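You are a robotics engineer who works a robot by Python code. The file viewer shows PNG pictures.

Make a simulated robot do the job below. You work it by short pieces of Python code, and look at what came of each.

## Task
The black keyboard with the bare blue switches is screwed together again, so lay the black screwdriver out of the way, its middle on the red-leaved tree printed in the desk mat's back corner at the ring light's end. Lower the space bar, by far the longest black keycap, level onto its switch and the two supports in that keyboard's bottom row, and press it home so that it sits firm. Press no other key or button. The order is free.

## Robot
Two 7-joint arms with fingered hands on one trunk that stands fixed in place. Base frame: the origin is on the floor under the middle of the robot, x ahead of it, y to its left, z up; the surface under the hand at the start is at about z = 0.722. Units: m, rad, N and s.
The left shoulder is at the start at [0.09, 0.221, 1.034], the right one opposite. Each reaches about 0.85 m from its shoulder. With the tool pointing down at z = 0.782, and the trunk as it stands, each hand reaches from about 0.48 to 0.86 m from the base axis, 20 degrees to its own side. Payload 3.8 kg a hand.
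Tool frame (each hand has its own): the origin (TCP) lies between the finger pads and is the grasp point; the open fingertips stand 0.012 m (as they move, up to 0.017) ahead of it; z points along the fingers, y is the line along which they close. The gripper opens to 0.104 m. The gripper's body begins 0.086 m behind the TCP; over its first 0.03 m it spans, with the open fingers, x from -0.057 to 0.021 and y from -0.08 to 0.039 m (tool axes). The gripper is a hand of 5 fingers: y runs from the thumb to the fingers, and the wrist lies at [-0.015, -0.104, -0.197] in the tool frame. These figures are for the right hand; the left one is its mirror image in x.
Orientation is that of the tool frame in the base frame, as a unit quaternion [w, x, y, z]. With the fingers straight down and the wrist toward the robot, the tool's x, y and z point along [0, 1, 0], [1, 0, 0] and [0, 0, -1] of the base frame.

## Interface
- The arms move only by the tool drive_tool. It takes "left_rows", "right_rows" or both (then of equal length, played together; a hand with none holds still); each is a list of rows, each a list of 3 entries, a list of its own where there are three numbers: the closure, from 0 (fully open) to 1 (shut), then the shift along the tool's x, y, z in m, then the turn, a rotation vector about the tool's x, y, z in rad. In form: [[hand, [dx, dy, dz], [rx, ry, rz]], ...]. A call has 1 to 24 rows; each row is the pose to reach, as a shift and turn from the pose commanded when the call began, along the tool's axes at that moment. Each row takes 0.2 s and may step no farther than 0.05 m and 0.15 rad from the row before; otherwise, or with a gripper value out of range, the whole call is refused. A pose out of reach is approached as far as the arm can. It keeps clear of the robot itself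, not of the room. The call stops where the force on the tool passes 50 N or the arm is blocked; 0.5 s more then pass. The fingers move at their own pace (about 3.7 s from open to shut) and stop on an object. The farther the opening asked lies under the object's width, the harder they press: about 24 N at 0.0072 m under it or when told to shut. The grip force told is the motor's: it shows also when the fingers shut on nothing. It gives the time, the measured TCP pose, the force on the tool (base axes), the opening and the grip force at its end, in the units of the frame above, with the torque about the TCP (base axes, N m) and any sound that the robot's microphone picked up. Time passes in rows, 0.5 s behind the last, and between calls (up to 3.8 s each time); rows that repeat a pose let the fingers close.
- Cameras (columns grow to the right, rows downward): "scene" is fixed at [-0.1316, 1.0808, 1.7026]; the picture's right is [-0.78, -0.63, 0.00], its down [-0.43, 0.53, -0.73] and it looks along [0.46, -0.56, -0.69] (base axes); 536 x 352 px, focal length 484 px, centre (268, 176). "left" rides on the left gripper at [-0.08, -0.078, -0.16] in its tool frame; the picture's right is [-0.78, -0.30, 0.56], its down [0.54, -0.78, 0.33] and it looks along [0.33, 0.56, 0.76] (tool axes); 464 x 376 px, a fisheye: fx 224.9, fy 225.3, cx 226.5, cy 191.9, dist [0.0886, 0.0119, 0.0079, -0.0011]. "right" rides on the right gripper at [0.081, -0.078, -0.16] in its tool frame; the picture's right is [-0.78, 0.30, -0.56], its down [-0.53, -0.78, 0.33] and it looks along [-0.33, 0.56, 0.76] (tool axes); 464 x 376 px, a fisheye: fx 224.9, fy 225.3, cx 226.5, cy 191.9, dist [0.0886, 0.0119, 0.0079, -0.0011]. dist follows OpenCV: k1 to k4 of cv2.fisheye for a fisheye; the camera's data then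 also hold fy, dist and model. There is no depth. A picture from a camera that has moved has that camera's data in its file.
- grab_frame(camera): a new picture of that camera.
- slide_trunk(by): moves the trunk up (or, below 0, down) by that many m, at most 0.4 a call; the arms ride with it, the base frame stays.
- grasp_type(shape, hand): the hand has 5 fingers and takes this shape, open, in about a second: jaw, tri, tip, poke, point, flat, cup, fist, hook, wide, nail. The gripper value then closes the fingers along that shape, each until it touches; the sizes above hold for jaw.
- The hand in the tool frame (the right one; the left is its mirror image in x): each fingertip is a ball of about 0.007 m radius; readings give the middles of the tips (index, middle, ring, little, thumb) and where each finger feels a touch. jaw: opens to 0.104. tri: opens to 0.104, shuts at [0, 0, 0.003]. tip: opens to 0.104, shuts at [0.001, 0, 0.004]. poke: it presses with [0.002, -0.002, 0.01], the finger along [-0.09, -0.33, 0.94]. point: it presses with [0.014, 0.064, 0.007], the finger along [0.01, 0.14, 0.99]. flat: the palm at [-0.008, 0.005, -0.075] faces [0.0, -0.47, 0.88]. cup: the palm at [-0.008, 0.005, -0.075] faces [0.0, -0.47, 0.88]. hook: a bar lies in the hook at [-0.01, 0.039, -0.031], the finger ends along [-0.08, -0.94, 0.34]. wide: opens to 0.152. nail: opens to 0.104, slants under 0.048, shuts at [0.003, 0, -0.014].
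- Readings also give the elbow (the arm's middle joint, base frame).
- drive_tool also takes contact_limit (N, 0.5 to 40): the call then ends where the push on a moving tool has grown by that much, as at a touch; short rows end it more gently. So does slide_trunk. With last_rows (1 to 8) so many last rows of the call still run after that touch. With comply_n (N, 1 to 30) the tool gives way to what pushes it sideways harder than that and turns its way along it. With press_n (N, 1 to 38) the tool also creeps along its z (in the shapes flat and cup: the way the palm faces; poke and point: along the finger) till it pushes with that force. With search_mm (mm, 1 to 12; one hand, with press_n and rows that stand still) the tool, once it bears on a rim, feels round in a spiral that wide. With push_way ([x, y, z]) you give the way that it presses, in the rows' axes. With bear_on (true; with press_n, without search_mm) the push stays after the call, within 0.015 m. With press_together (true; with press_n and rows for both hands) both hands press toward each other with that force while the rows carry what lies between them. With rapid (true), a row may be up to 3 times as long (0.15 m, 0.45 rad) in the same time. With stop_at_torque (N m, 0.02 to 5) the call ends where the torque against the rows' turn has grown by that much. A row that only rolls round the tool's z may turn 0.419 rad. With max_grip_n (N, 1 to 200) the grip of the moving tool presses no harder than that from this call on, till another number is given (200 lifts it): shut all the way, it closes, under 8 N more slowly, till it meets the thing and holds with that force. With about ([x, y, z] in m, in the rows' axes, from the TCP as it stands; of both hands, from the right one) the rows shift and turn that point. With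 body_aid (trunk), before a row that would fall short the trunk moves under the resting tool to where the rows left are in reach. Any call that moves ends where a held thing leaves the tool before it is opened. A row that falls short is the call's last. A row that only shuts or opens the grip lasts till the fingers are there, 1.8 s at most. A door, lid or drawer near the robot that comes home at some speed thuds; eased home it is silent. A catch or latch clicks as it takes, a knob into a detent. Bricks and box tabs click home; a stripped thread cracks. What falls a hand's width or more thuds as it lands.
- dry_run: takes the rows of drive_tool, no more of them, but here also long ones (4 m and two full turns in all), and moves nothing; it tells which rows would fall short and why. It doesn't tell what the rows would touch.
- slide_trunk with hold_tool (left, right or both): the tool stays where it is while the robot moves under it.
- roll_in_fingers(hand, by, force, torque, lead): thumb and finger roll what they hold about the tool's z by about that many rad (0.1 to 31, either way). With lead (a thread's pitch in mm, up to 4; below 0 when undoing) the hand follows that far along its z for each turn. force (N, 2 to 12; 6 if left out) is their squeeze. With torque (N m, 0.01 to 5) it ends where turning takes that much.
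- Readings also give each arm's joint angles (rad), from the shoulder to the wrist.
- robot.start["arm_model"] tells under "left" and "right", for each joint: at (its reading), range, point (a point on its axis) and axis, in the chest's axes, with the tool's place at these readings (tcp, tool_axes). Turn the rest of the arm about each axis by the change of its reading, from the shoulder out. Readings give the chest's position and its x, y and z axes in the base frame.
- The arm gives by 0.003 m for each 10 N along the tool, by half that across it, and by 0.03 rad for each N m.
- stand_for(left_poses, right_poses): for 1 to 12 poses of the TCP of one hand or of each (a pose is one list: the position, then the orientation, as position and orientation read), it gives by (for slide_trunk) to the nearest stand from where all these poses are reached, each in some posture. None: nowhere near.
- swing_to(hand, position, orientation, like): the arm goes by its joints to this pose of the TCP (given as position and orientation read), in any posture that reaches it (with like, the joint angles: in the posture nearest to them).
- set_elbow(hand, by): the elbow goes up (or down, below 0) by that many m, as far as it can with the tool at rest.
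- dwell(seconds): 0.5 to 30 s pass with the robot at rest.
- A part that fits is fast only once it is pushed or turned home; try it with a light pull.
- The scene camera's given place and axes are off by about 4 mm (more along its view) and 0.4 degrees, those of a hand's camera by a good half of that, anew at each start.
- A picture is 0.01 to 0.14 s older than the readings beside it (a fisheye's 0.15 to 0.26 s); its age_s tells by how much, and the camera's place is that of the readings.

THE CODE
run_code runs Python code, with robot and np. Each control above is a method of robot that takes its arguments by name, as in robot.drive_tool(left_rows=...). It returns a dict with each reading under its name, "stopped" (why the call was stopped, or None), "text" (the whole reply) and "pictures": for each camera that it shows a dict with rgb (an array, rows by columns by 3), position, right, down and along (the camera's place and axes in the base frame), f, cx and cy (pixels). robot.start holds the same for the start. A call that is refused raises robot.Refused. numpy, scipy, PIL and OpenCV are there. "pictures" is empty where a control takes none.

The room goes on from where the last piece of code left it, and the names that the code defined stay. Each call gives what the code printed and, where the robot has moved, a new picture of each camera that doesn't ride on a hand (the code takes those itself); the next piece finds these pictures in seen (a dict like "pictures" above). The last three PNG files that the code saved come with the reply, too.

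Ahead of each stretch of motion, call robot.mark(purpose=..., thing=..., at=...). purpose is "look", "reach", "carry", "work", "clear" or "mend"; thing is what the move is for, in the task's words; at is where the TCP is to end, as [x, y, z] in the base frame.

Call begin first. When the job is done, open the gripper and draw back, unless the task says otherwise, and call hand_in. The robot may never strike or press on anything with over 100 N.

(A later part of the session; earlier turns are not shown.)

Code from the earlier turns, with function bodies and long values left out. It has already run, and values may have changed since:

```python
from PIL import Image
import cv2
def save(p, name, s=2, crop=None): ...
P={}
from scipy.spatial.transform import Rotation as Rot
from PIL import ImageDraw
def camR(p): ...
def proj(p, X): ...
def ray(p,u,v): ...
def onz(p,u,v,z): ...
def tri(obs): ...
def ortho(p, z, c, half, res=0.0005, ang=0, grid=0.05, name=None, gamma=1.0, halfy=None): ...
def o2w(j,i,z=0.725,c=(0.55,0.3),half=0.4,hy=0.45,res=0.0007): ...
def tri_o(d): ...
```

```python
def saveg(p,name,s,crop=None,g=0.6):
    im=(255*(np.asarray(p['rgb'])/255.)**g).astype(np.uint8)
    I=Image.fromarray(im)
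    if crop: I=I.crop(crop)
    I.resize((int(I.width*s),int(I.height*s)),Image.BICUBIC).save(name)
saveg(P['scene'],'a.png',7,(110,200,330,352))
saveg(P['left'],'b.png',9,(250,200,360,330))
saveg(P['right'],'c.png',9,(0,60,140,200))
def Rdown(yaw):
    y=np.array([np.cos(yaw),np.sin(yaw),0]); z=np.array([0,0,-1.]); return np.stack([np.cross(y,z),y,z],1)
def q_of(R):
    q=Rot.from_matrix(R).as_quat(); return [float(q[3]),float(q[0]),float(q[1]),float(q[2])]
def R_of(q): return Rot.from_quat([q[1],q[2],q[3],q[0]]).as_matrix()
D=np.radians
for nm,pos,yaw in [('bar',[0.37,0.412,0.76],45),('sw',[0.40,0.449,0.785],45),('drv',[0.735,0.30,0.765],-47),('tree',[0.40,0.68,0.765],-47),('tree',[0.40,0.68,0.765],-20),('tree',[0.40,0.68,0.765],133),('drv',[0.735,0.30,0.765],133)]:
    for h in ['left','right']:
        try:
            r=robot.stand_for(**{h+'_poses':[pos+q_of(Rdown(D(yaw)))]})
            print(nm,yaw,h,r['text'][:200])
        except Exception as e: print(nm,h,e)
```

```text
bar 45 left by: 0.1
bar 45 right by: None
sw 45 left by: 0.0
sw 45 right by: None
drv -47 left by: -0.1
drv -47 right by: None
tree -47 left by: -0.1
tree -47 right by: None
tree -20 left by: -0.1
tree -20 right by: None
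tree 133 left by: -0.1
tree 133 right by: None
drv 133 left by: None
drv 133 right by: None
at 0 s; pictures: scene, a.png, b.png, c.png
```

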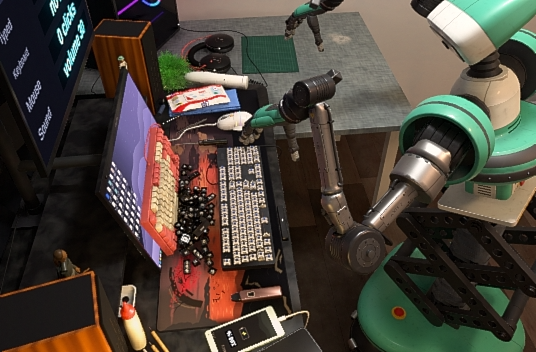

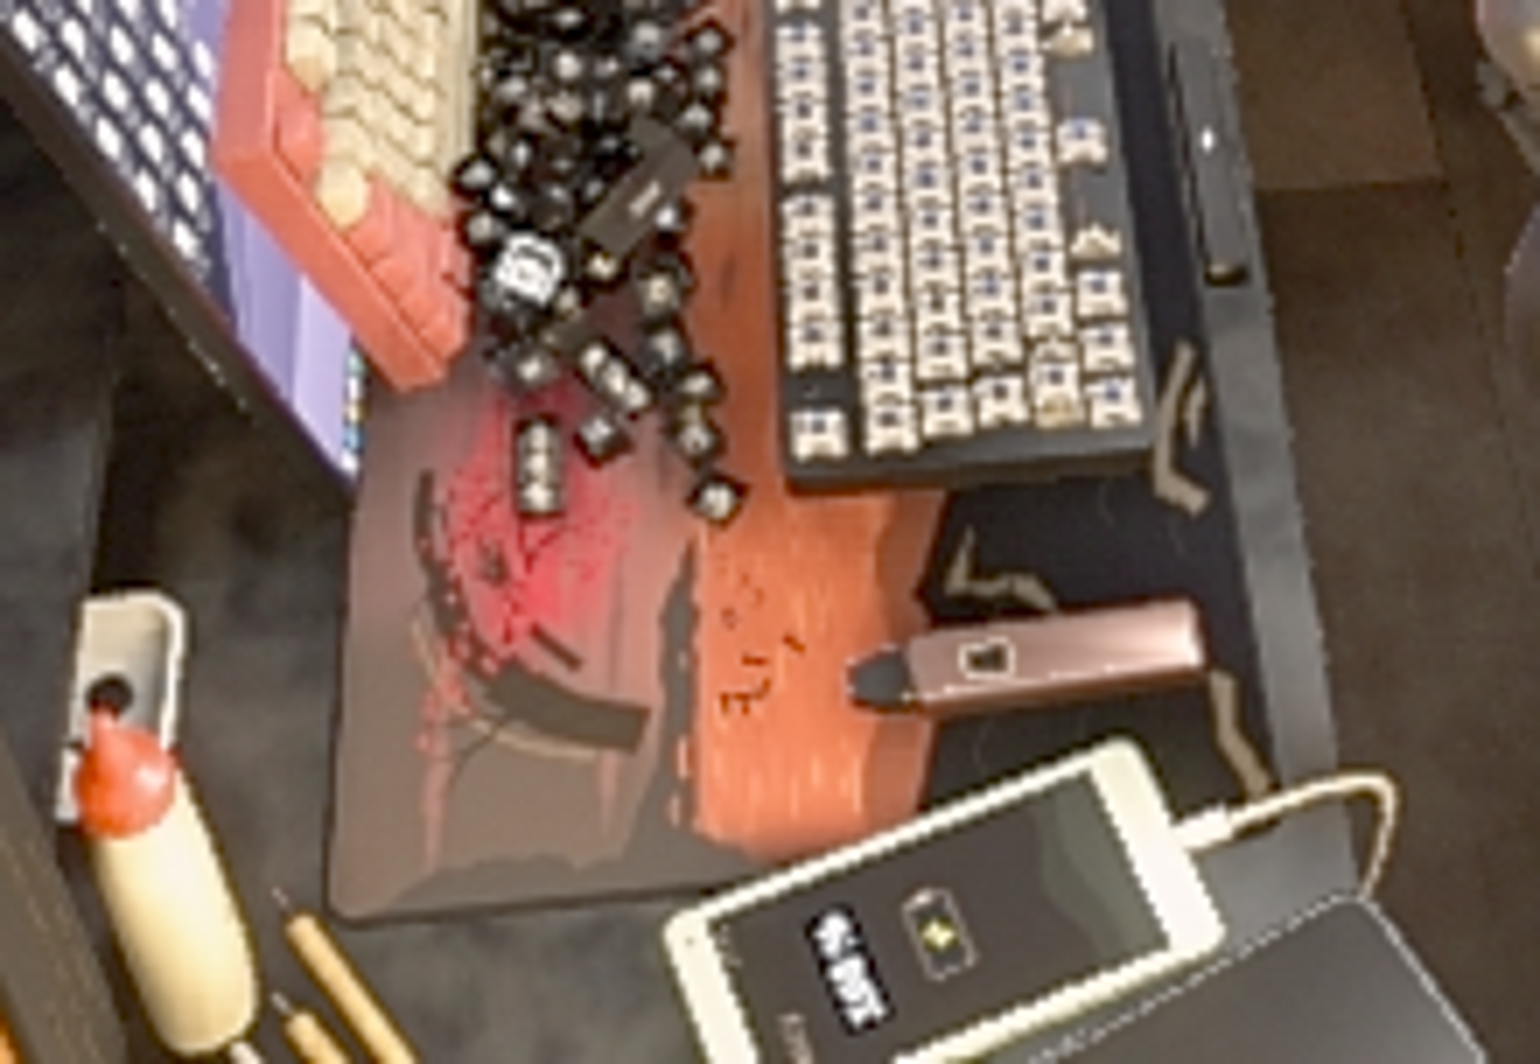

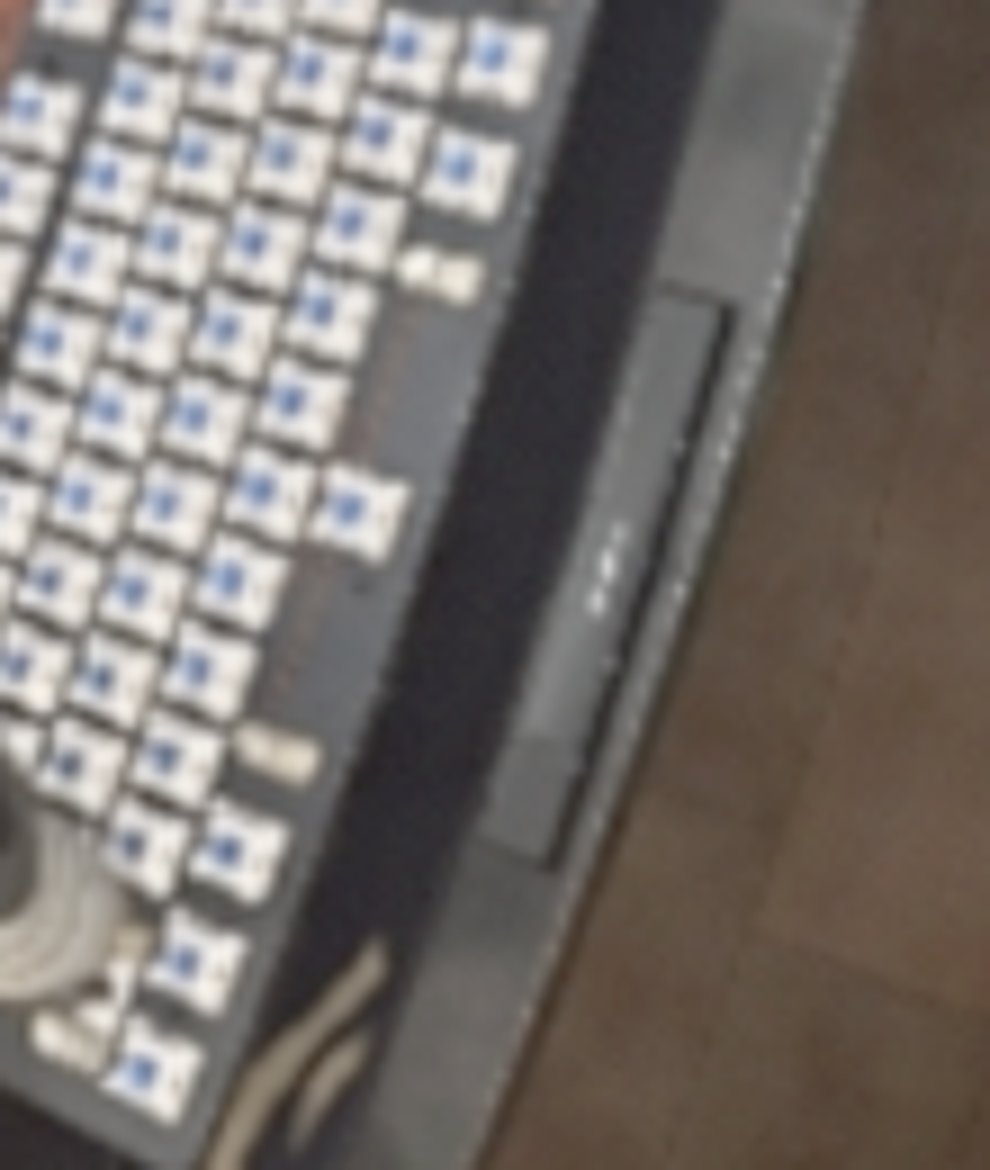

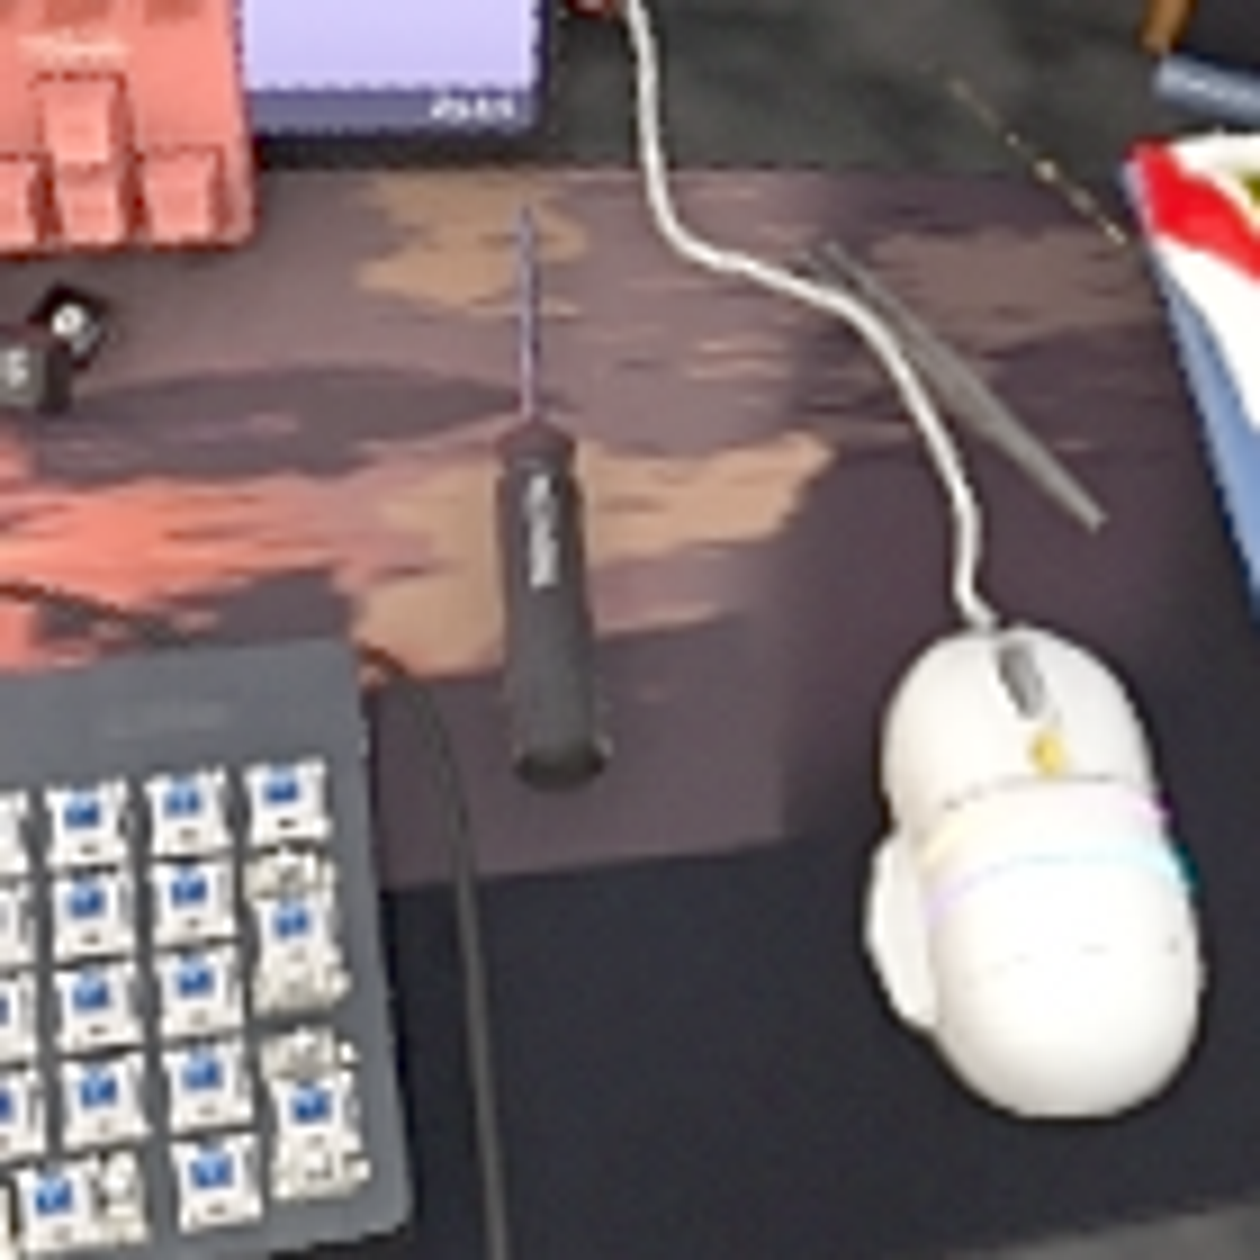

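```python
from scipy.optimize import least_squares
AM=robot.start['arm_model']
S=robot.start
def fk(q,h='left',chest=None,pts=False):
    m=AM[h]; cp,ca=chest if chest else (np.array(S['chest position']),np.array(S['chest axes']).T)
    R=np.eye(3); t=np.zeros(3); J=[]
    for i in range(7):
        a=np.array(m['axis'][i]); a=a/np.linalg.norm(a); p=np.array(m['point'][i])
        J.append(cp+ca@(R@p+t))
        Ri=Rot.from_rotvec(a*(q[i]-m['at'][i])).as_matrix()
        t=R@(p-Ri@p)+t; R=R@Ri
    pos=cp+ca@(R@np.array(m['tcp'])+t); Rt=ca@R@np.array(m['tool_axes']).T
    return (pos,Rt,np.array(J)) if pts else (pos,Rt)
print(fk(S['left_joint angles'],pts=True))
def ik(pos,R,q0,dz=0,h='left',w=0.003):
    rg=np.array(AM[h]['range']); chest=(np.array(S['chest position'])+[0,0,dz],np.array(S['chest axes']).T)
    q0=np.clip(q0,rg[:,0]+1e-3,rg[:,1]-1e-3)
    def f(q):
        p,Rt=fk(q,h,chest); return np.r_[p-pos,0.2*Rot.from_matrix(Rt@R.T).as_rotvec(),w*(q-q0)]
    s=least_squares(f,q0,bounds=(rg[:,0],rg[:,1]))
    return s.x,np.linalg.norm(s.fun[:6]),fk(s.x,h,chest,True)[2]
np.set_printoptions(precision=4,suppress=True,linewidth=160)
q0=np.array(S['left_joint angles'])
for dz in [-0.1,-0.05,0,0.05,0.1]:
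  for nm,pos,yaw in [('bar',[0.37,0.412,0.76],45),('sw',[0.40,0.449,0.785],45),('drv',[0.735,0.30,0.765],-47),('tree',[0.39,0.685,0.765],-47),('tree',[0.39,0.685,0.765],-20)]:
    q,e,J=ik(np.array(pos),Rdown(D(yaw)),q0,dz); print(dz,nm,yaw,np.round(q,2),round(e,4),'elbow',J[3],'wrist',J[5])
# obstacles
print('monitor top right',tri([(P['scene'],380/3,203/3),(P['left'],396/2.5,100/2.5)]))
print('driver tip',onz(P['right'],525/9,60+200/9,0.763),'end',onz(P['right'],560/9,60+765/9,0.763),'neck',onz(P['right'],535/9,60+425/9,0.763))
```

```text
(array([0.38790677, 0.42634171, 1.01181818]), array([[-3.07945214e-03,  1.00008343e+00,  6.76582184e-04],
       [ 9.99995385e-01,  3.04403440e-03, -7.23586824e-04],
       [-6.77549244e-04,  6.74350438e-04, -1.00008778e+00]]), array([[0.09060734, 0.15251192, 1.03476898],
       [0.09057975, 0.22151192, 1.03476208],
       [0.09622187, 0.29929869, 0.99485317],
       [0.12655325, 0.49078538, 0.92363782],
       [0.18454834, 0.49337163, 1.01591033],
       [0.28335051, 0.44113851, 1.20893723],
       [0.31648326, 0.44118654, 1.16500881]]))
-0.1 bar 45 [ 0.01  0.83  0.67  2.51  0.66 -2.01  0.9 ] 0.0112 elbow [0.0634 0.4487 0.7509] wrist [0.2989 0.3574 0.9622]
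-0.1 sw 45 [ 0.1   0.88  0.68  2.4   0.67 -1.97  0.83] 0.0001 elbow [0.0818 0.4587 0.7621] wrist [0.3156 0.3859 0.9823]
-0.1 drv -47 [ 1.55  0.34 -0.13  0.65  0.78 -1.54 -0.94] 0.0005 elbow [0.3634 0.3147 0.8794] wrist [0.674  0.3864 0.9621]
-0.1 tree -47 [ 0.85  1.24  0.34  0.74  1.34 -1.95 -1.53] 0.0006 elbow [0.1595 0.5013 0.8788] wrist [0.3293 0.7708 0.9622]
-0.1 tree -20 [ 0.33  1.12  0.85  1.14  1.29 -1.75 -1.  ] 0.0001 elbow [0.1145 0.4946 0.8298] wrist [0.297  0.7346 0.9622]
-0.05 bar 45 [-0.11  0.71  0.61  2.51  0.5  -1.86  0.86] 0.0115 elbow [0.0314 0.4242 0.7809] wrist [0.2992 0.3575 0.9605]
-0.05 sw 45 [-0.02  0.77  0.65  2.41  0.54 -1.85  0.8 ] 0.0001 elbow [0.0539 0.4373 0.7892] wrist [0.3157 0.3859 0.9823]
-0.05 drv -47 [ 1.46  0.33 -0.12  0.65  0.78 -1.47 -0.98] 0.0005 elbow [0.3577 0.314  0.9057] wrist [0.674  0.3864 0.9621]
-0.05 tree -47 [ 0.71  1.19  0.42  0.74  1.34 -1.88 -1.58] 0.0005 elbow [0.1549 0.4972 0.9072] wrist [0.3294 0.7709 0.9623]
-0.05 tree -20 [ 0.27  1.05  0.86  1.15  1.27 -1.68 -1.06] 0.0001 elbow [0.1085 0.4856 0.8579] wrist [0.297  0.7346 0.9622]
0 bar 45 [-0.24  0.59  0.54  2.51  0.34 -1.68  0.85] 0.0038 elbow [-0.0057  0.3966  0.8198] wrist [0.2899 0.3516 0.9576]
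0 sw 45 [-0.12  0.68  0.59  2.39  0.43 -1.7   0.79] 0.0001 elbow [0.0281 0.417  0.8249] wrist [0.3157 0.3859 0.9823]
0 drv -47 [ 1.41  0.32 -0.1   0.59  0.78 -1.38 -1.04] 0.0006 elbow [0.3542 0.3102 0.941 ] wrist [0.6739 0.3863 0.9622]
0 tree -47 [ 0.66  1.13  0.44  0.69  1.3  -1.81 -1.66] 0.0005 elbow [0.1569 0.4913 0.94  ] wrist [0.3294 0.7709 0.9623]
0 tree -20 [ 0.24  0.99  0.83  1.11  1.27 -1.6  -1.12] 0.0002 elbow [0.1045 0.4771 0.891 ] wrist [0.297  0.7346 0.9622]
0.05 bar 45 [-0.32  0.51  0.46  2.46  0.21 -1.51  0.86] 0.0002 elbow [-0.0294  0.3758  0.8658] wrist [0.2857 0.3489 0.9573]
0.05 sw 45 [-0.19  0.6   0.52  2.34  0.32 -1.56  0.79] 0.0001 elbow [0.008  0.3986 0.8658] wrist [0.3157 0.3859 0.9823]
0.05 drv -47 [ 1.4   0.29 -0.05  0.45  0.75 -1.27 -1.14] 0.001 elbow [0.3557 0.3036 0.9891] wrist [0.6734 0.3861 0.9622]
0.05 tree -47 [ 0.7   1.08  0.42  0.58  1.24 -1.74 -1.76] 0.0007 elbow [0.1667 0.4848 0.9797] wrist [0.3293 0.7706 0.9624]
0.05 tree -20 [ 0.24  0.94  0.79  1.05  1.26 -1.52 -1.2 ] 0.0002 elbow [0.1046 0.4695 0.9283] wrist [0.297  0.7346 0.9623]
0.1 bar 45 [-0.35  0.46  0.37  2.36  0.1  -1.36  0.87] 0.0002 elbow [-0.0401  0.3596  0.9112] wrist [0.2858 0.349  0.9573]
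0.1 sw 45 [-0.22  0.54  0.44  2.27  0.23 -1.42  0.8 ] 0.0001 elbow [-0.0052  0.3819  0.9083] wrist [0.3157 0.3859 0.9823]
0.1 drv -47 [ 1.43  0.26  0.02  0.24  0.72 -1.13 -1.27] 0.0059 elbow [0.36   0.2979 1.0468] wrist [0.6668 0.3834 0.9629]
0.1 tree -47 [ 0.86  1.04  0.36  0.34  1.12 -1.64 -1.92] 0.0021 elbow [0.1896 0.4789 1.0343] wrist [0.3285 0.7688 0.963 ]
0.1 tree -20 [ 0.27  0.9   0.72  0.94  1.26 -1.43 -1.29] 0.0002 elbow [0.1107 0.463  0.9692] wrist [0.297  0.7345 0.9623]
monitor top right (array([0.8821, 0.4331, 1.029 ]), [array([ 0.02, -0.96]), array([0.31, 1.03])])
driver tip [0.8163 0.3783 0.763 ] end [0.7023 0.2672 0.763 ] neck [0.7669 0.3297 0.763 ]
at 0 s; pictures: none, as the robot has not moved
```

```python
from scipy.interpolate import CubicSpline
from scipy.spatial.transform import Slerp
ST={'r':robot.start}
def show(r):
    ST['r']=r
    R=R_of(r['left_orientation'])
    print('t',r['time'],'stopped',r['stopped'],'pos',r['left_position'],'yaw',round(np.degrees(np.arctan2(R[1,1],R[0,1])),2),'z',R[:,2],'F',r['left_contact_force'],'T',r['left_torque'],'w',r['left_gripper_width'],'gf',r['left_grip_force'])
    print('   q',r['left_joint angles'],'elbow',r['left_elbow'],'tips',r['left_fingertips'])
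    ex={k:v for k,v in r.items() if k not in robot.start and k!='pictures'}
    if ex: print('   ',ex)
    return r
def cur():
    r=ST['r']; return np.array(r['left_position']),R_of(r['left_orientation'])
def cl(w): return float(np.clip(1-w/0.104,0,1))
def plan(pts,R1,g0,g1=None,n=None,vmax=0.04,wmax=0.12,rot_span=(0,1),g_span=(0,1),hold=0):
    p0,R0=cur(); pts=np.vstack([p0,np.atleast_2d(pts)])
    d=np.r_[0,np.cumsum(np.maximum(np.linalg.norm(np.diff(pts,axis=0),axis=1),1e-6))]
    # polyline with rounded corners
    ss=np.linspace(0,d[-1],400); L=np.stack([np.interp(ss,d,pts[:,k]) for k in range(3)],1)
    if len(pts)>2:
        k=int(min(0.03,np.diff(d).min()*0.45)/d[-1]*400)
        if k>0:
            ext=np.vstack([2*L[0]-L[k:0:-1],L,2*L[-1]-L[-2:-k-2:-1]])
            L=np.stack([np.convolve(ext[:,j],np.ones(2*k+1)/(2*k+1),'valid') for j in range(3)],1)
    rv=Rot.from_matrix(R0.T@R1).as_rotvec()
    if n is None: n=int(max(2,np.ceil(1.5*d[-1]/vmax),np.ceil(1.5*np.linalg.norm(rv)/wmax/(rot_span[1]-rot_span[0]))))
    n=min(n,24-hold); rows=[]
    if g1 is None: g1=g0
    for i in range(1,n+1):
        t=i/n; s=3*t*t-2*t**3
        p=np.array([np.interp(s*d[-1],ss,L[:,k]) for k in range(3)])
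        sr=np.clip((s-rot_span[0])/(rot_span[1]-rot_span[0]),0,1); sg=np.clip((t-g_span[0])/(g_span[1]-g_span[0]),0,1)
        rows.append([float(g0+(g1-g0)*sg),[float(v) for v in R0.T@(p-p0)],[float(v) for v in rv*sr]])
    return rows+[rows[-1]]*hold
def go(pts,R1,g0,g1=None,n=None,vmax=0.04,wmax=0.12,rot_span=(0,1),g_span=(0,1),hold=0,**kw):
    return show(robot.drive_tool(left_rows=plan(pts,R1,g0,g1,n,vmax,wmax,rot_span,g_span,hold),**kw))
SH=[]
def snap(c='left'):
    r=robot.grab_frame(camera=c); p=dict(r['pictures'][c]); p['cam']=c
    src=r if 'left_position' in r else ST['r']
    p['tcp']=np.array(src['left_position']); p['Rt']=R_of(src['left_orientation']); p['tips']=src['left_fingertips']
    SH.append(p); return p
L0=snap('left'); 
drv_end=np.array([0.7023,0.2672]); u=np.array([np.cos(D(44.3)),np.sin(D(44.3))])
g=drv_end+0.06*u
tgt=np.r_[g,0.85]
rows=plan([[0.62,0.34,0.95],tgt],Rdown(D(-45.7)),0,cl(0.045))
print(len(rows),robot.dry_run(left_rows=rows)['text'])
print(robot.dry_run(left_rows=plan([[0.62,0.34,0.95],tgt,np.r_[g,0.762]],Rdown(D(-45.7)),0,cl(0.045)))['text'])
```

```text
16 left hand would fall short: row 16 (row 16: joint 1, 2 at its end (1 is at the shoulder); short by 0.006 m and 0.017 rad; another posture of the arm reaches the last pose; with body_aid the robot looks for a place from which the rows are in reach)
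left fingertips at the last pose, as now bent (base frame): [[0.781, 0.263, 0.849], [0.794, 0.275, 0.848], [0.807, 0.286, 0.852], [0.816, 0.298, 0.871], [0.704, 0.351, 0.85]]
left hand would fall short: row 16, 17, 18, 19 (row 16: joint 1, 2 at its end (1 is at the shoulder); short by 0.02 m and 0.035 rad; another posture of the arm reaches the last pose; with body_aid the robot looks for a place from which the rows are in reach)
left fingertips at the last pose, as now bent (base frame): [[0.781, 0.263, 0.761], [0.794, 0.275, 0.76], [0.807, 0.286, 0.764], [0.816, 0.298, 0.783], [0.704, 0.351, 0.762]]
at 0 s; pictures: scene
```

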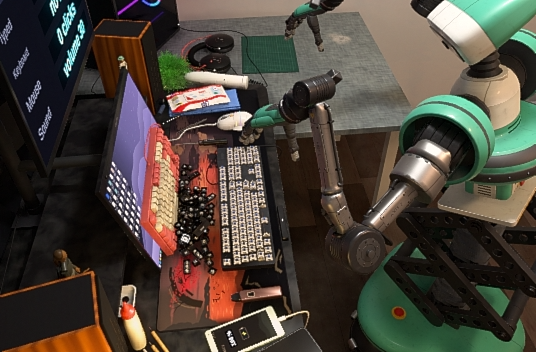

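```python
def dr(pts,R,**kw):
    t=robot.dry_run(left_rows=plan(pts,R,0.5,**kw))['text']; return t.split('left fingertips')[0].strip()
G=np.r_[g,0.762]
print(1,dr([G],Rdown(D(-45.7))))
print(2,dr([tgt,G],Rdown(D(-45.7)),rot_span=(0.4,0.9)))
print(3,dr([tgt,G],Rdown(D(-45.7)),rot_span=(0.0,0.5)))
print(4,dr([[0.5,0.38,0.88],tgt,G],Rdown(D(-45.7)),rot_span=(0.3,0.8)))
for ax in [0,1]:
  for a in [-15,-8,8,15]:
    v=np.zeros(3); v[ax]=D(a)
    print(ax,a,dr([tgt,G],Rdown(D(-45.7))@Rot.from_rotvec(v).as_matrix(),rot_span=(0,0.8)))
for z in [0.762,0.80,0.85,0.9]:
    print(z,robot.stand_for(left_poses=[list(np.r_[g,z])+q_of(Rdown(D(-45.7)))])['text'])
print('tree',dr([[0.39,0.685,0.9],[0.39,0.685,0.765]],Rdown(D(-43))))
print('tree',dr([[0.39,0.685,0.9],[0.39,0.685,0.765]],Rdown(D(-33))))
print('bar',dr([[0.37,0.412,0.76]],Rdown(D(45))))
print('sw',dr([[0.40,0.449,0.785]],Rdown(D(45))))
```

```text
1 every row is in reach
2 left hand would fall short: row 16, 17, 18, 19, 20 (row 16: joint 1, 2 at its end (1 is at the shoulder); short by 0.012 m and 0.052 rad; another posture of the arm reaches the last pose; with body_aid the robot looks for a place from which the rows are in reach)
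3 every row is in reach
4 every row is in reach
0 -15 every row is in reach
0 -8 every row is in reach
0 8 left hand would fall short: row 14, 15, 16, 17, 18, 19 (row 14: joint 1, 2 at its end (1 is at the shoulder); short by 0.023 m and 0.035 rad; the last pose is in reach with the trunk moved by -0.05 m; with body_aid the robot looks for a place from which the rows are in reach)
0 15 left hand would fall short: row 13, 14, 15, 16, 17, 18, 19 (row 13: joint 1, 2 at its end (1 is at the shoulder); short by 0.012 m and 0.017 rad; the last pose is in reach with the trunk moved by -0.05 m; with body_aid the robot looks for a place from which the rows are in reach)
1 -15 left hand would fall short: row 13, 14, 15, 16, 17, 18, 19 (row 13: the arm is stretched; short by 0.012 m and 0.017 rad; the last pose is in reach with the trunk moved by -0.1 m; with body_aid the robot looks for a place from which the rows are in reach)
1 -8 left hand would fall short: row 14, 15, 16, 17, 18, 19 (row 14: the arm is stretched; short by 0.018 m and 0.017 rad; the last pose is in reach with the trunk moved by -0.05 m; with body_aid the robot looks for a place from which the rows are in reach)
1 8 every row is in reach
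1 15 every row is in reach
0.762 by: -0.1
0.8 by: -0.1
0.85 by: -0.1
0.9 by: None
tree every row is in reach
tree every row is in reach
bar left hand would fall short: row 6, 7, 8, 9, 10 (row 6: joint 4 at its end (1 is at the shoulder); short by 0.013 m and 0.035 rad; the last pose is in reach with the trunk moved by 0.05 m; with body_aid the robot looks for a place from which the rows are in reach)
sw every row is in reach
at 0 s; pictures: scene
```

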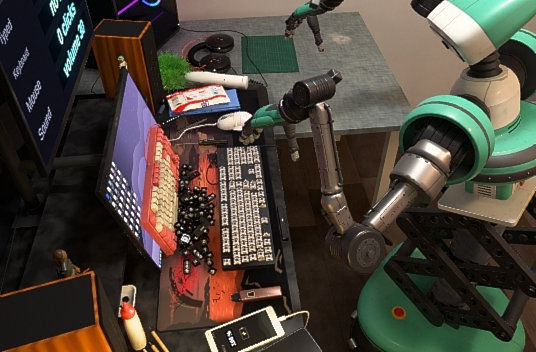

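```python
def Rt(yaw,rx=0,ry=0): return Rdown(D(yaw))@Rot.from_rotvec([D(rx),D(ry),0]).as_matrix()
Rd=Rt(-45.7,-6)
hov=np.r_[g,0.815]
print(dr([[0.69,0.327,0.87],hov,G],Rd,rot_span=(0,0.75)))
robot.mark(purpose='reach',thing='black screwdriver',at=[float(v) for v in G])
r=show(robot.grasp_type(shape='tri',hand='left'))
r=go([[0.69,0.327,0.87],hov],Rd,0,cl(0.042),rot_span=(0,0.75),g_span=(0,0.8))
print(r['text'])
L1=snap('left'); R1=snap('right')
saveg(L1,'a.png',2.5,g=0.7); saveg(R1,'b.png',5,(0,0,240,240),g=0.7)
```

```text
every row is in reach
t 0.9 stopped None pos [0.3875, 0.4256, 1.0089] yaw -0.08 z [ 0.  0. -1.] F [0.2, -0.3, 0.7] T [0.02, 0.03, 0.0] w 0.1021 gf 0.0
   q [0.422, 1.093, 0.819, 2.182, 1.354, -2.009, 0.264] elbow [0.1268, 0.4901, 0.9235] tips [[-0.0082, 0.0578, 0.0032], [0.0088, 0.0591, 0.0035], [0.0248, -0.0078, -0.0502], [0.0361, -0.0099, -0.0568], [0.0004, -0.0599, 0.002]]
t 5.1 stopped None pos [0.7452, 0.3095, 0.8161] yaw -45.64 z [ 0.0695 -0.0752 -0.9947] F [0.6, 0.2, 0.4] T [0.01, 0.03, -0.02] w 0.0404 gf 0.1
   q [-1.18, 2.548, 1.047, 0.593, 2.688, -0.97, -1.131] elbow [0.3456, 0.3634, 1.0462] tips [[-0.0095, 0.0287, 0.003], [0.0084, 0.0283, 0.0036], [0.0248, -0.0066, -0.0555], [0.036, -0.0078, -0.0617], [0.0001, -0.029, 0.0028]]
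    {"left joints allow a turn about the tool's z of": [0.0, -0.698]}
time: 5.1
left_position: [0.7452, 0.3095, 0.8161]
left_orientation: [0.048, 0.925, 0.377, 0.018]
left_contact_force: [0.6, 0.2, 0.4]
left_torque: [0.01, 0.03, -0.02]
left_gripper_width: 0.0404
left_grip_force: 0.1
left_shape: tri
left_fingertips: [[-0.0095, 0.0287, 0.003], [0.0084, 0.0283, 0.0036], [0.0248, -0.0066, -0.0555], [0.036, -0.0078, -0.0617], [0.0001, -0.029, 0.0028]]
left_joint angles: [-1.18, 2.548, 1.047, 0.593, 2.688, -0.97, -1.131]
left_elbow: [0.3456, 0.3634, 1.0462]
right_position: [0.601, 0.0187, 1.0274]
right_orientation: [-0.001, 0.707, 0.707, 0.0]
right_contact_force: [-0.3, -0.2, 0.6]
right_torque: [0.02, 0.0, 0.0]
right_gripper_width: 0.1039
right_grip_force: 0.1
right_shape: jaw
right_fingertips: [[0.0054, 0.0577, 0.0022], [-0.0114, 0.0586, 0.0041], [-0.0282, 0.0587, -0.0003], [-0.0425, 0.0564, -0.0185], [0.0011, -0.0597, 0.002]]
right_joint angles: [2.142, 0.3, -1.377, 1.461, -1.92, 1.613, -2.023]
right_elbow: [0.3634, -0.2788, 1.1205]
left joints allow a turn about the tool's z of: [0.0, -0.698]
trunk travel left (down, up): [-0.126, 0.33]
chest position: [0.0526, 0.0005, 1.0459]
chest axes: [[0.9599, 0.0, -0.2802], [0.0, 1.0, -0.0001], [0.2802, 0.0001, 0.9599]]
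at 5 s; pictures: scene, a.png, b.png
```

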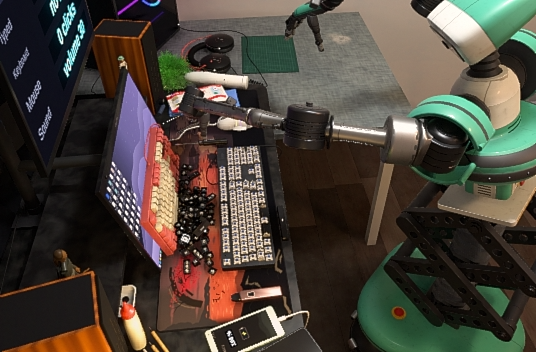

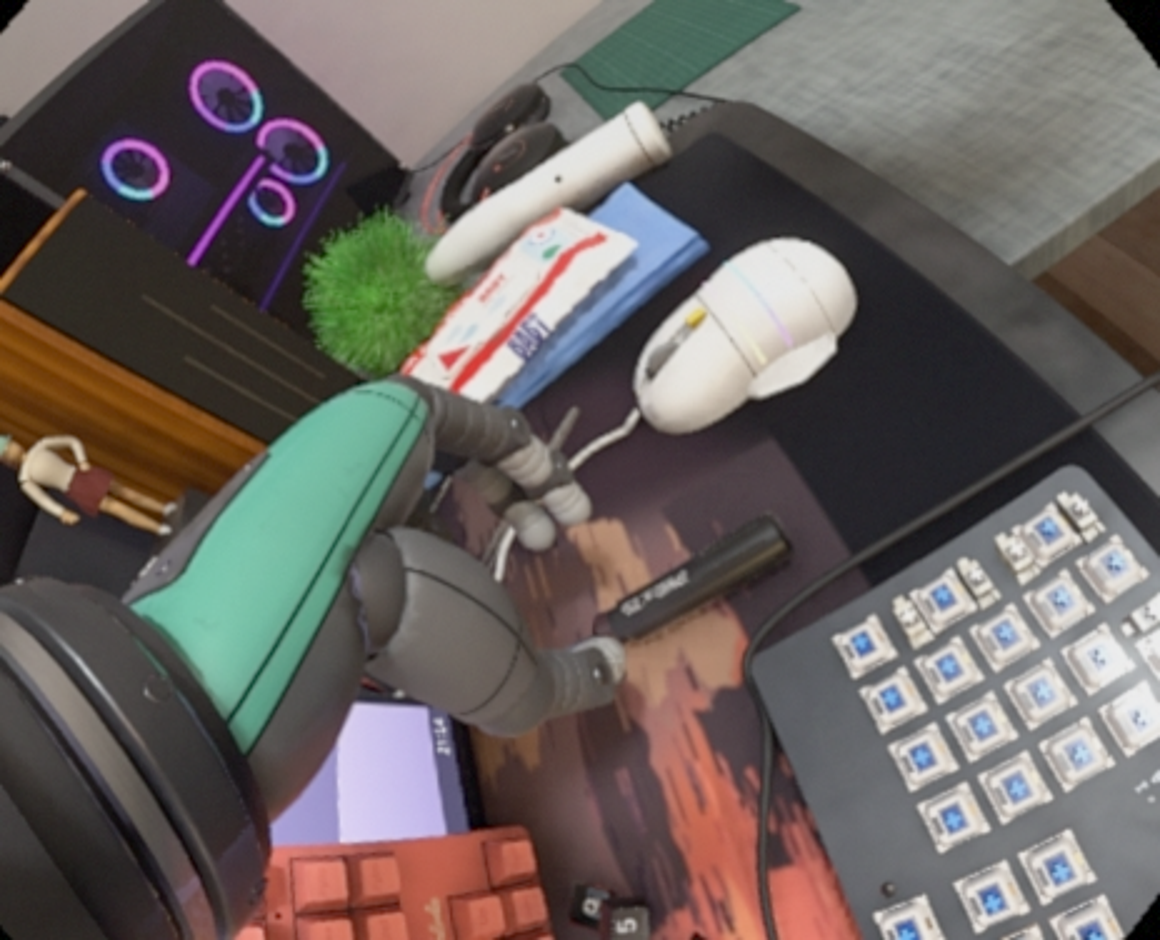

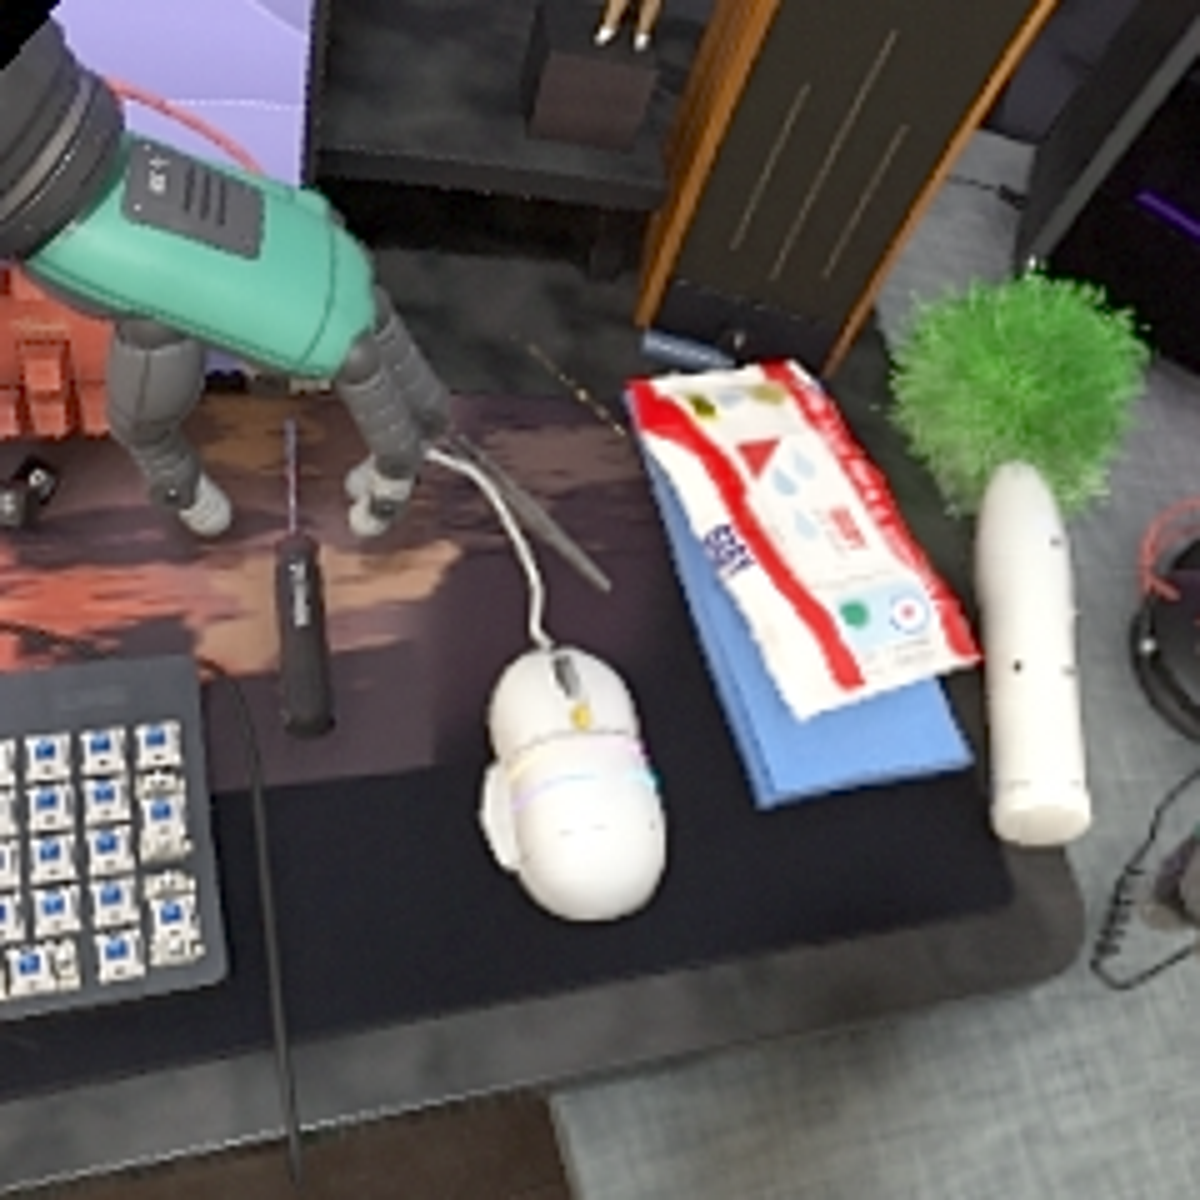

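```python
def sheet(ims,name,cols=None):
    cols=cols or len(ims); w=max(i.width for i in ims); h=max(i.height for i in ims); rows=-(-len(ims)//cols)
    S_=Image.new('RGB',(w*cols,h*rows))
    for k,i in enumerate(ims): S_.paste(i,(w*(k%cols),h*(k//cols)))
    S_.save(name)
print('numpad tr',tri([(L1,862/2.5-.3,645/2.5-.3),(R1,157/5-.4,738/5-.4)]))
print('mat corner',tri([(L1,716/2.5-.3,133/2.5-.3),(R1,1015/5-.4,905/5-.4)]))
print('tweezer',tri([(L1,577/2.5-.3,409/2.5-.3),(R1,609/5-.4,588/5-.4)]))
print('yellow',tri([(L1,696/2.5-.3,317/2.5-.3),(R1,581/5-.4,716/5-.4)]))
sheet([ortho(p,0.753,g,0.09,0.0003,D(44.3),grid=0.02,gamma=0.6) for p in (L1,R1)],'a.png')
sheet([ortho(p,0.762,g,0.09,0.0003,D(44.3),grid=0,gamma=0.6) for p in (L1,R1)],'b.png')
print(dr([G],Rd))
```

```text
numpad tr (array([0.6566, 0.2999, 0.7812]), [array([-0.56, -0.31]), array([-0.2 ,  0.19])])
mat corner (array([ 0.823 , -0.0205,  0.7553]), [array([-0.79, -0.13]), array([-0.29,  0.54])])
tweezer (array([0.8365, 0.2164, 0.7604]), [array([-0.72, -0.08]), array([-0.16,  0.44])])
yellow (array([0.7557, 0.1815, 0.7918]), [array([-0.47, -0.09]), array([-0.13,  0.26])])
left hand would fall short: row 2, 3 (row 2: joint 1, 2, 5 at its end (1 is at the shoulder); short by 0.018 m and 0.0 rad; another posture of the arm reaches the last pose; with body_aid the robot looks for a place from which the rows are in reach)
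at 5 s; pictures: scene, a.png, b.png
```

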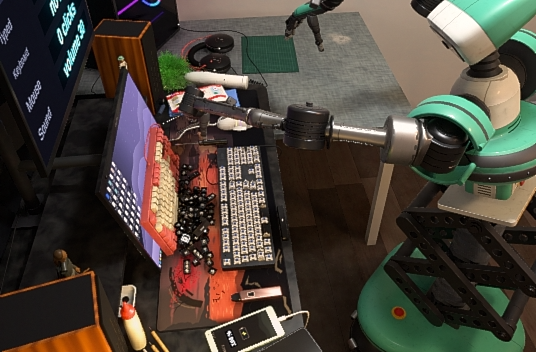

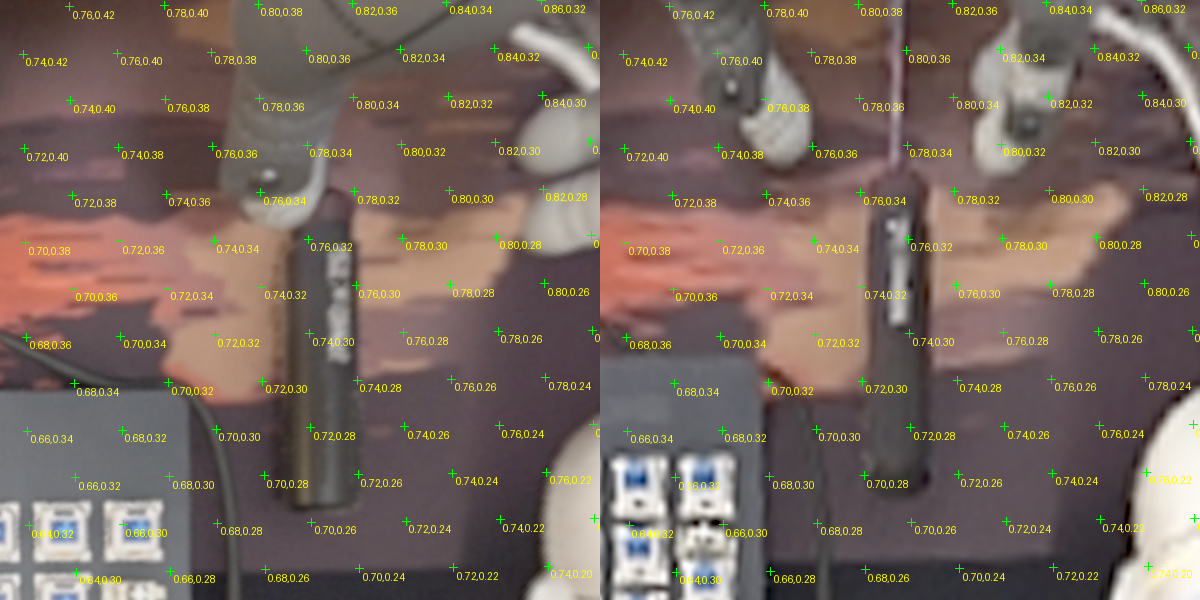

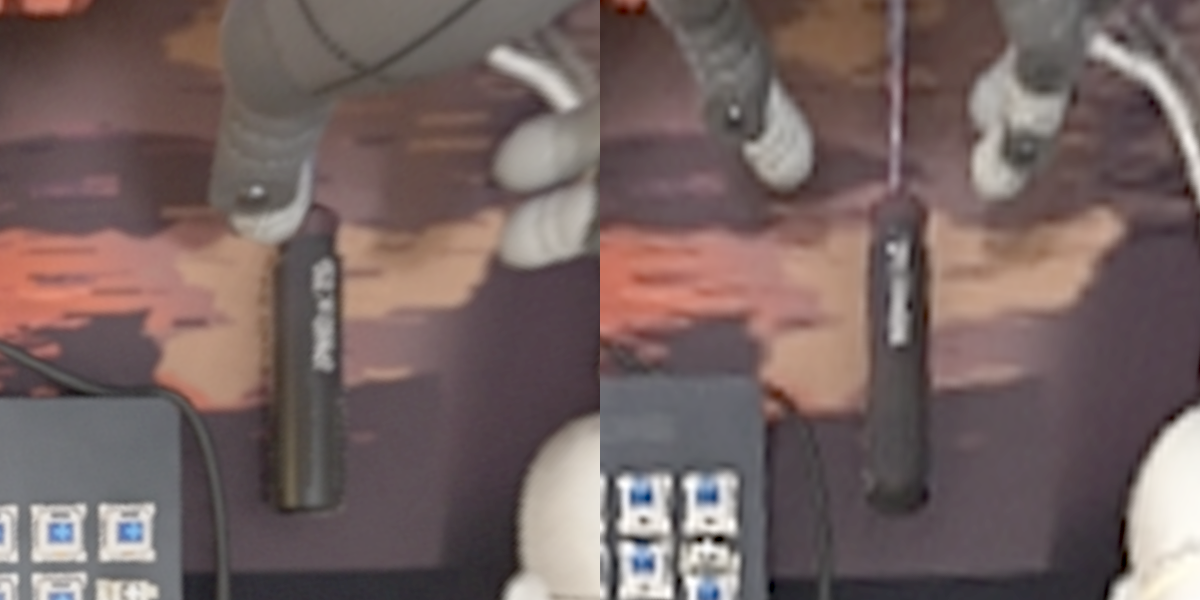

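```python
G=np.r_[g+0.001*np.array([0.7,-0.71])-0.003*u,0.7685]
for n in (4,6,10): print(n,dr([G],Rd,n=n))
print(dr([G],Rt(-45.7,-3),n=6))
print(dr([G],Rt(-45.7,0),n=6))
print(dr([G,G+[0,0,0.06],[0.5,0.5,0.87],[0.39,0.685,0.85],[0.39,0.685,0.77]],Rd))
```

```text
4 left hand would fall short: row 3, 4 (row 3: joint 1, 2, 5 at its end (1 is at the shoulder); short by 0.017 m and 0.0 rad; another posture of the arm reaches the last pose; with body_aid the robot looks for a place from which the rows are in reach)
6 left hand would fall short: row 4, 5, 6 (row 4: joint 1, 2, 5 at its end (1 is at the shoulder); short by 0.012 m and 0.0 rad; another posture of the arm reaches the last pose; with body_aid the robot looks for a place from which the rows are in reach)
10 left hand would fall short: row 6, 7, 8, 9, 10 (row 6: joint 1, 2, 5 at its end (1 is at the shoulder); short by 0.008 m and 0.0 rad; another posture of the arm reaches the last pose; with body_aid the robot looks for a place from which the rows are in reach)
left hand would fall short: row 3, 4, 5, 6 (row 3: joint 1, 2 at its end (1 is at the shoulder); short by 0.011 m and 0.017 rad; another posture of the arm reaches the last pose; with body_aid the robot looks for a place from which the rows are in reach)
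left hand would fall short: row 3, 4, 5, 6 (row 3: joint 1, 2 at its end (1 is at the shoulder); short by 0.012 m and 0.035 rad; another posture of the arm reaches the last pose; with body_aid the robot looks for a place from which the rows are in reach)
left hand would fall short: row 3, 4 (row 3: joint 1, 2, 5 at its end (1 is at the shoulder); short by 0.009 m and 0.0 rad; another posture of the arm reaches the last pose; with body_aid the robot looks for a place from which the rows are in reach)
at 5 s; pictures: scene
```

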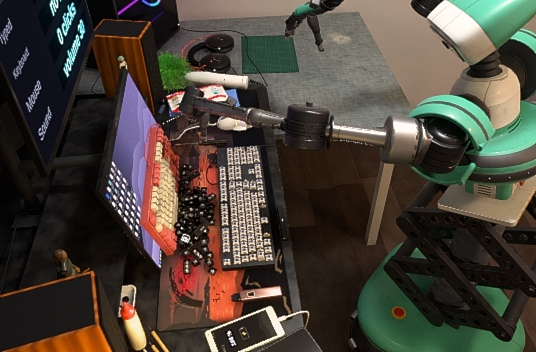

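```python
robot.mark(purpose='reach',thing='black screwdriver',at=[0.745,0.3095,0.7675])
r=show(robot.slide_trunk(by=-0.0485,contact_limit=3))
print(r['chest position'],r['chest axes'],r['trunk travel left (down, up)'])
L2=snap('left'); R2=snap('right')
saveg(L2,'a.png',5,(130,130,370,340),g=0.7); saveg(R2,'b.png',8,(0,50,140,190),g=0.7)
```

```text
t 8.7 stopped None pos [0.7454, 0.3104, 0.7688] yaw -45.65 z [ 0.0713 -0.0744 -0.9947] F [0.5, -0.1, 0.2] T [0.02, -0.03, 0.01] w 0.0404 gf 0.0
   q [-1.082, 2.372, 1.246, 0.867, 2.396, -0.929, -0.967] elbow [0.3399, 0.4043, 0.9908] tips [[-0.0095, 0.0287, 0.003], [0.0084, 0.0283, 0.0036], [0.0248, -0.0066, -0.0555], [0.036, -0.0078, -0.0617], [0.0001, -0.029, 0.0028]]
[0.0765, -0.0008, 0.9869] [[0.9314, -0.0001, -0.3639], [0.0, 1.0, -0.0001], [0.3639, 0.0001, 0.9314]] [-0.078, 0.379]
at 9 s; pictures: scene, a.png, b.png
```

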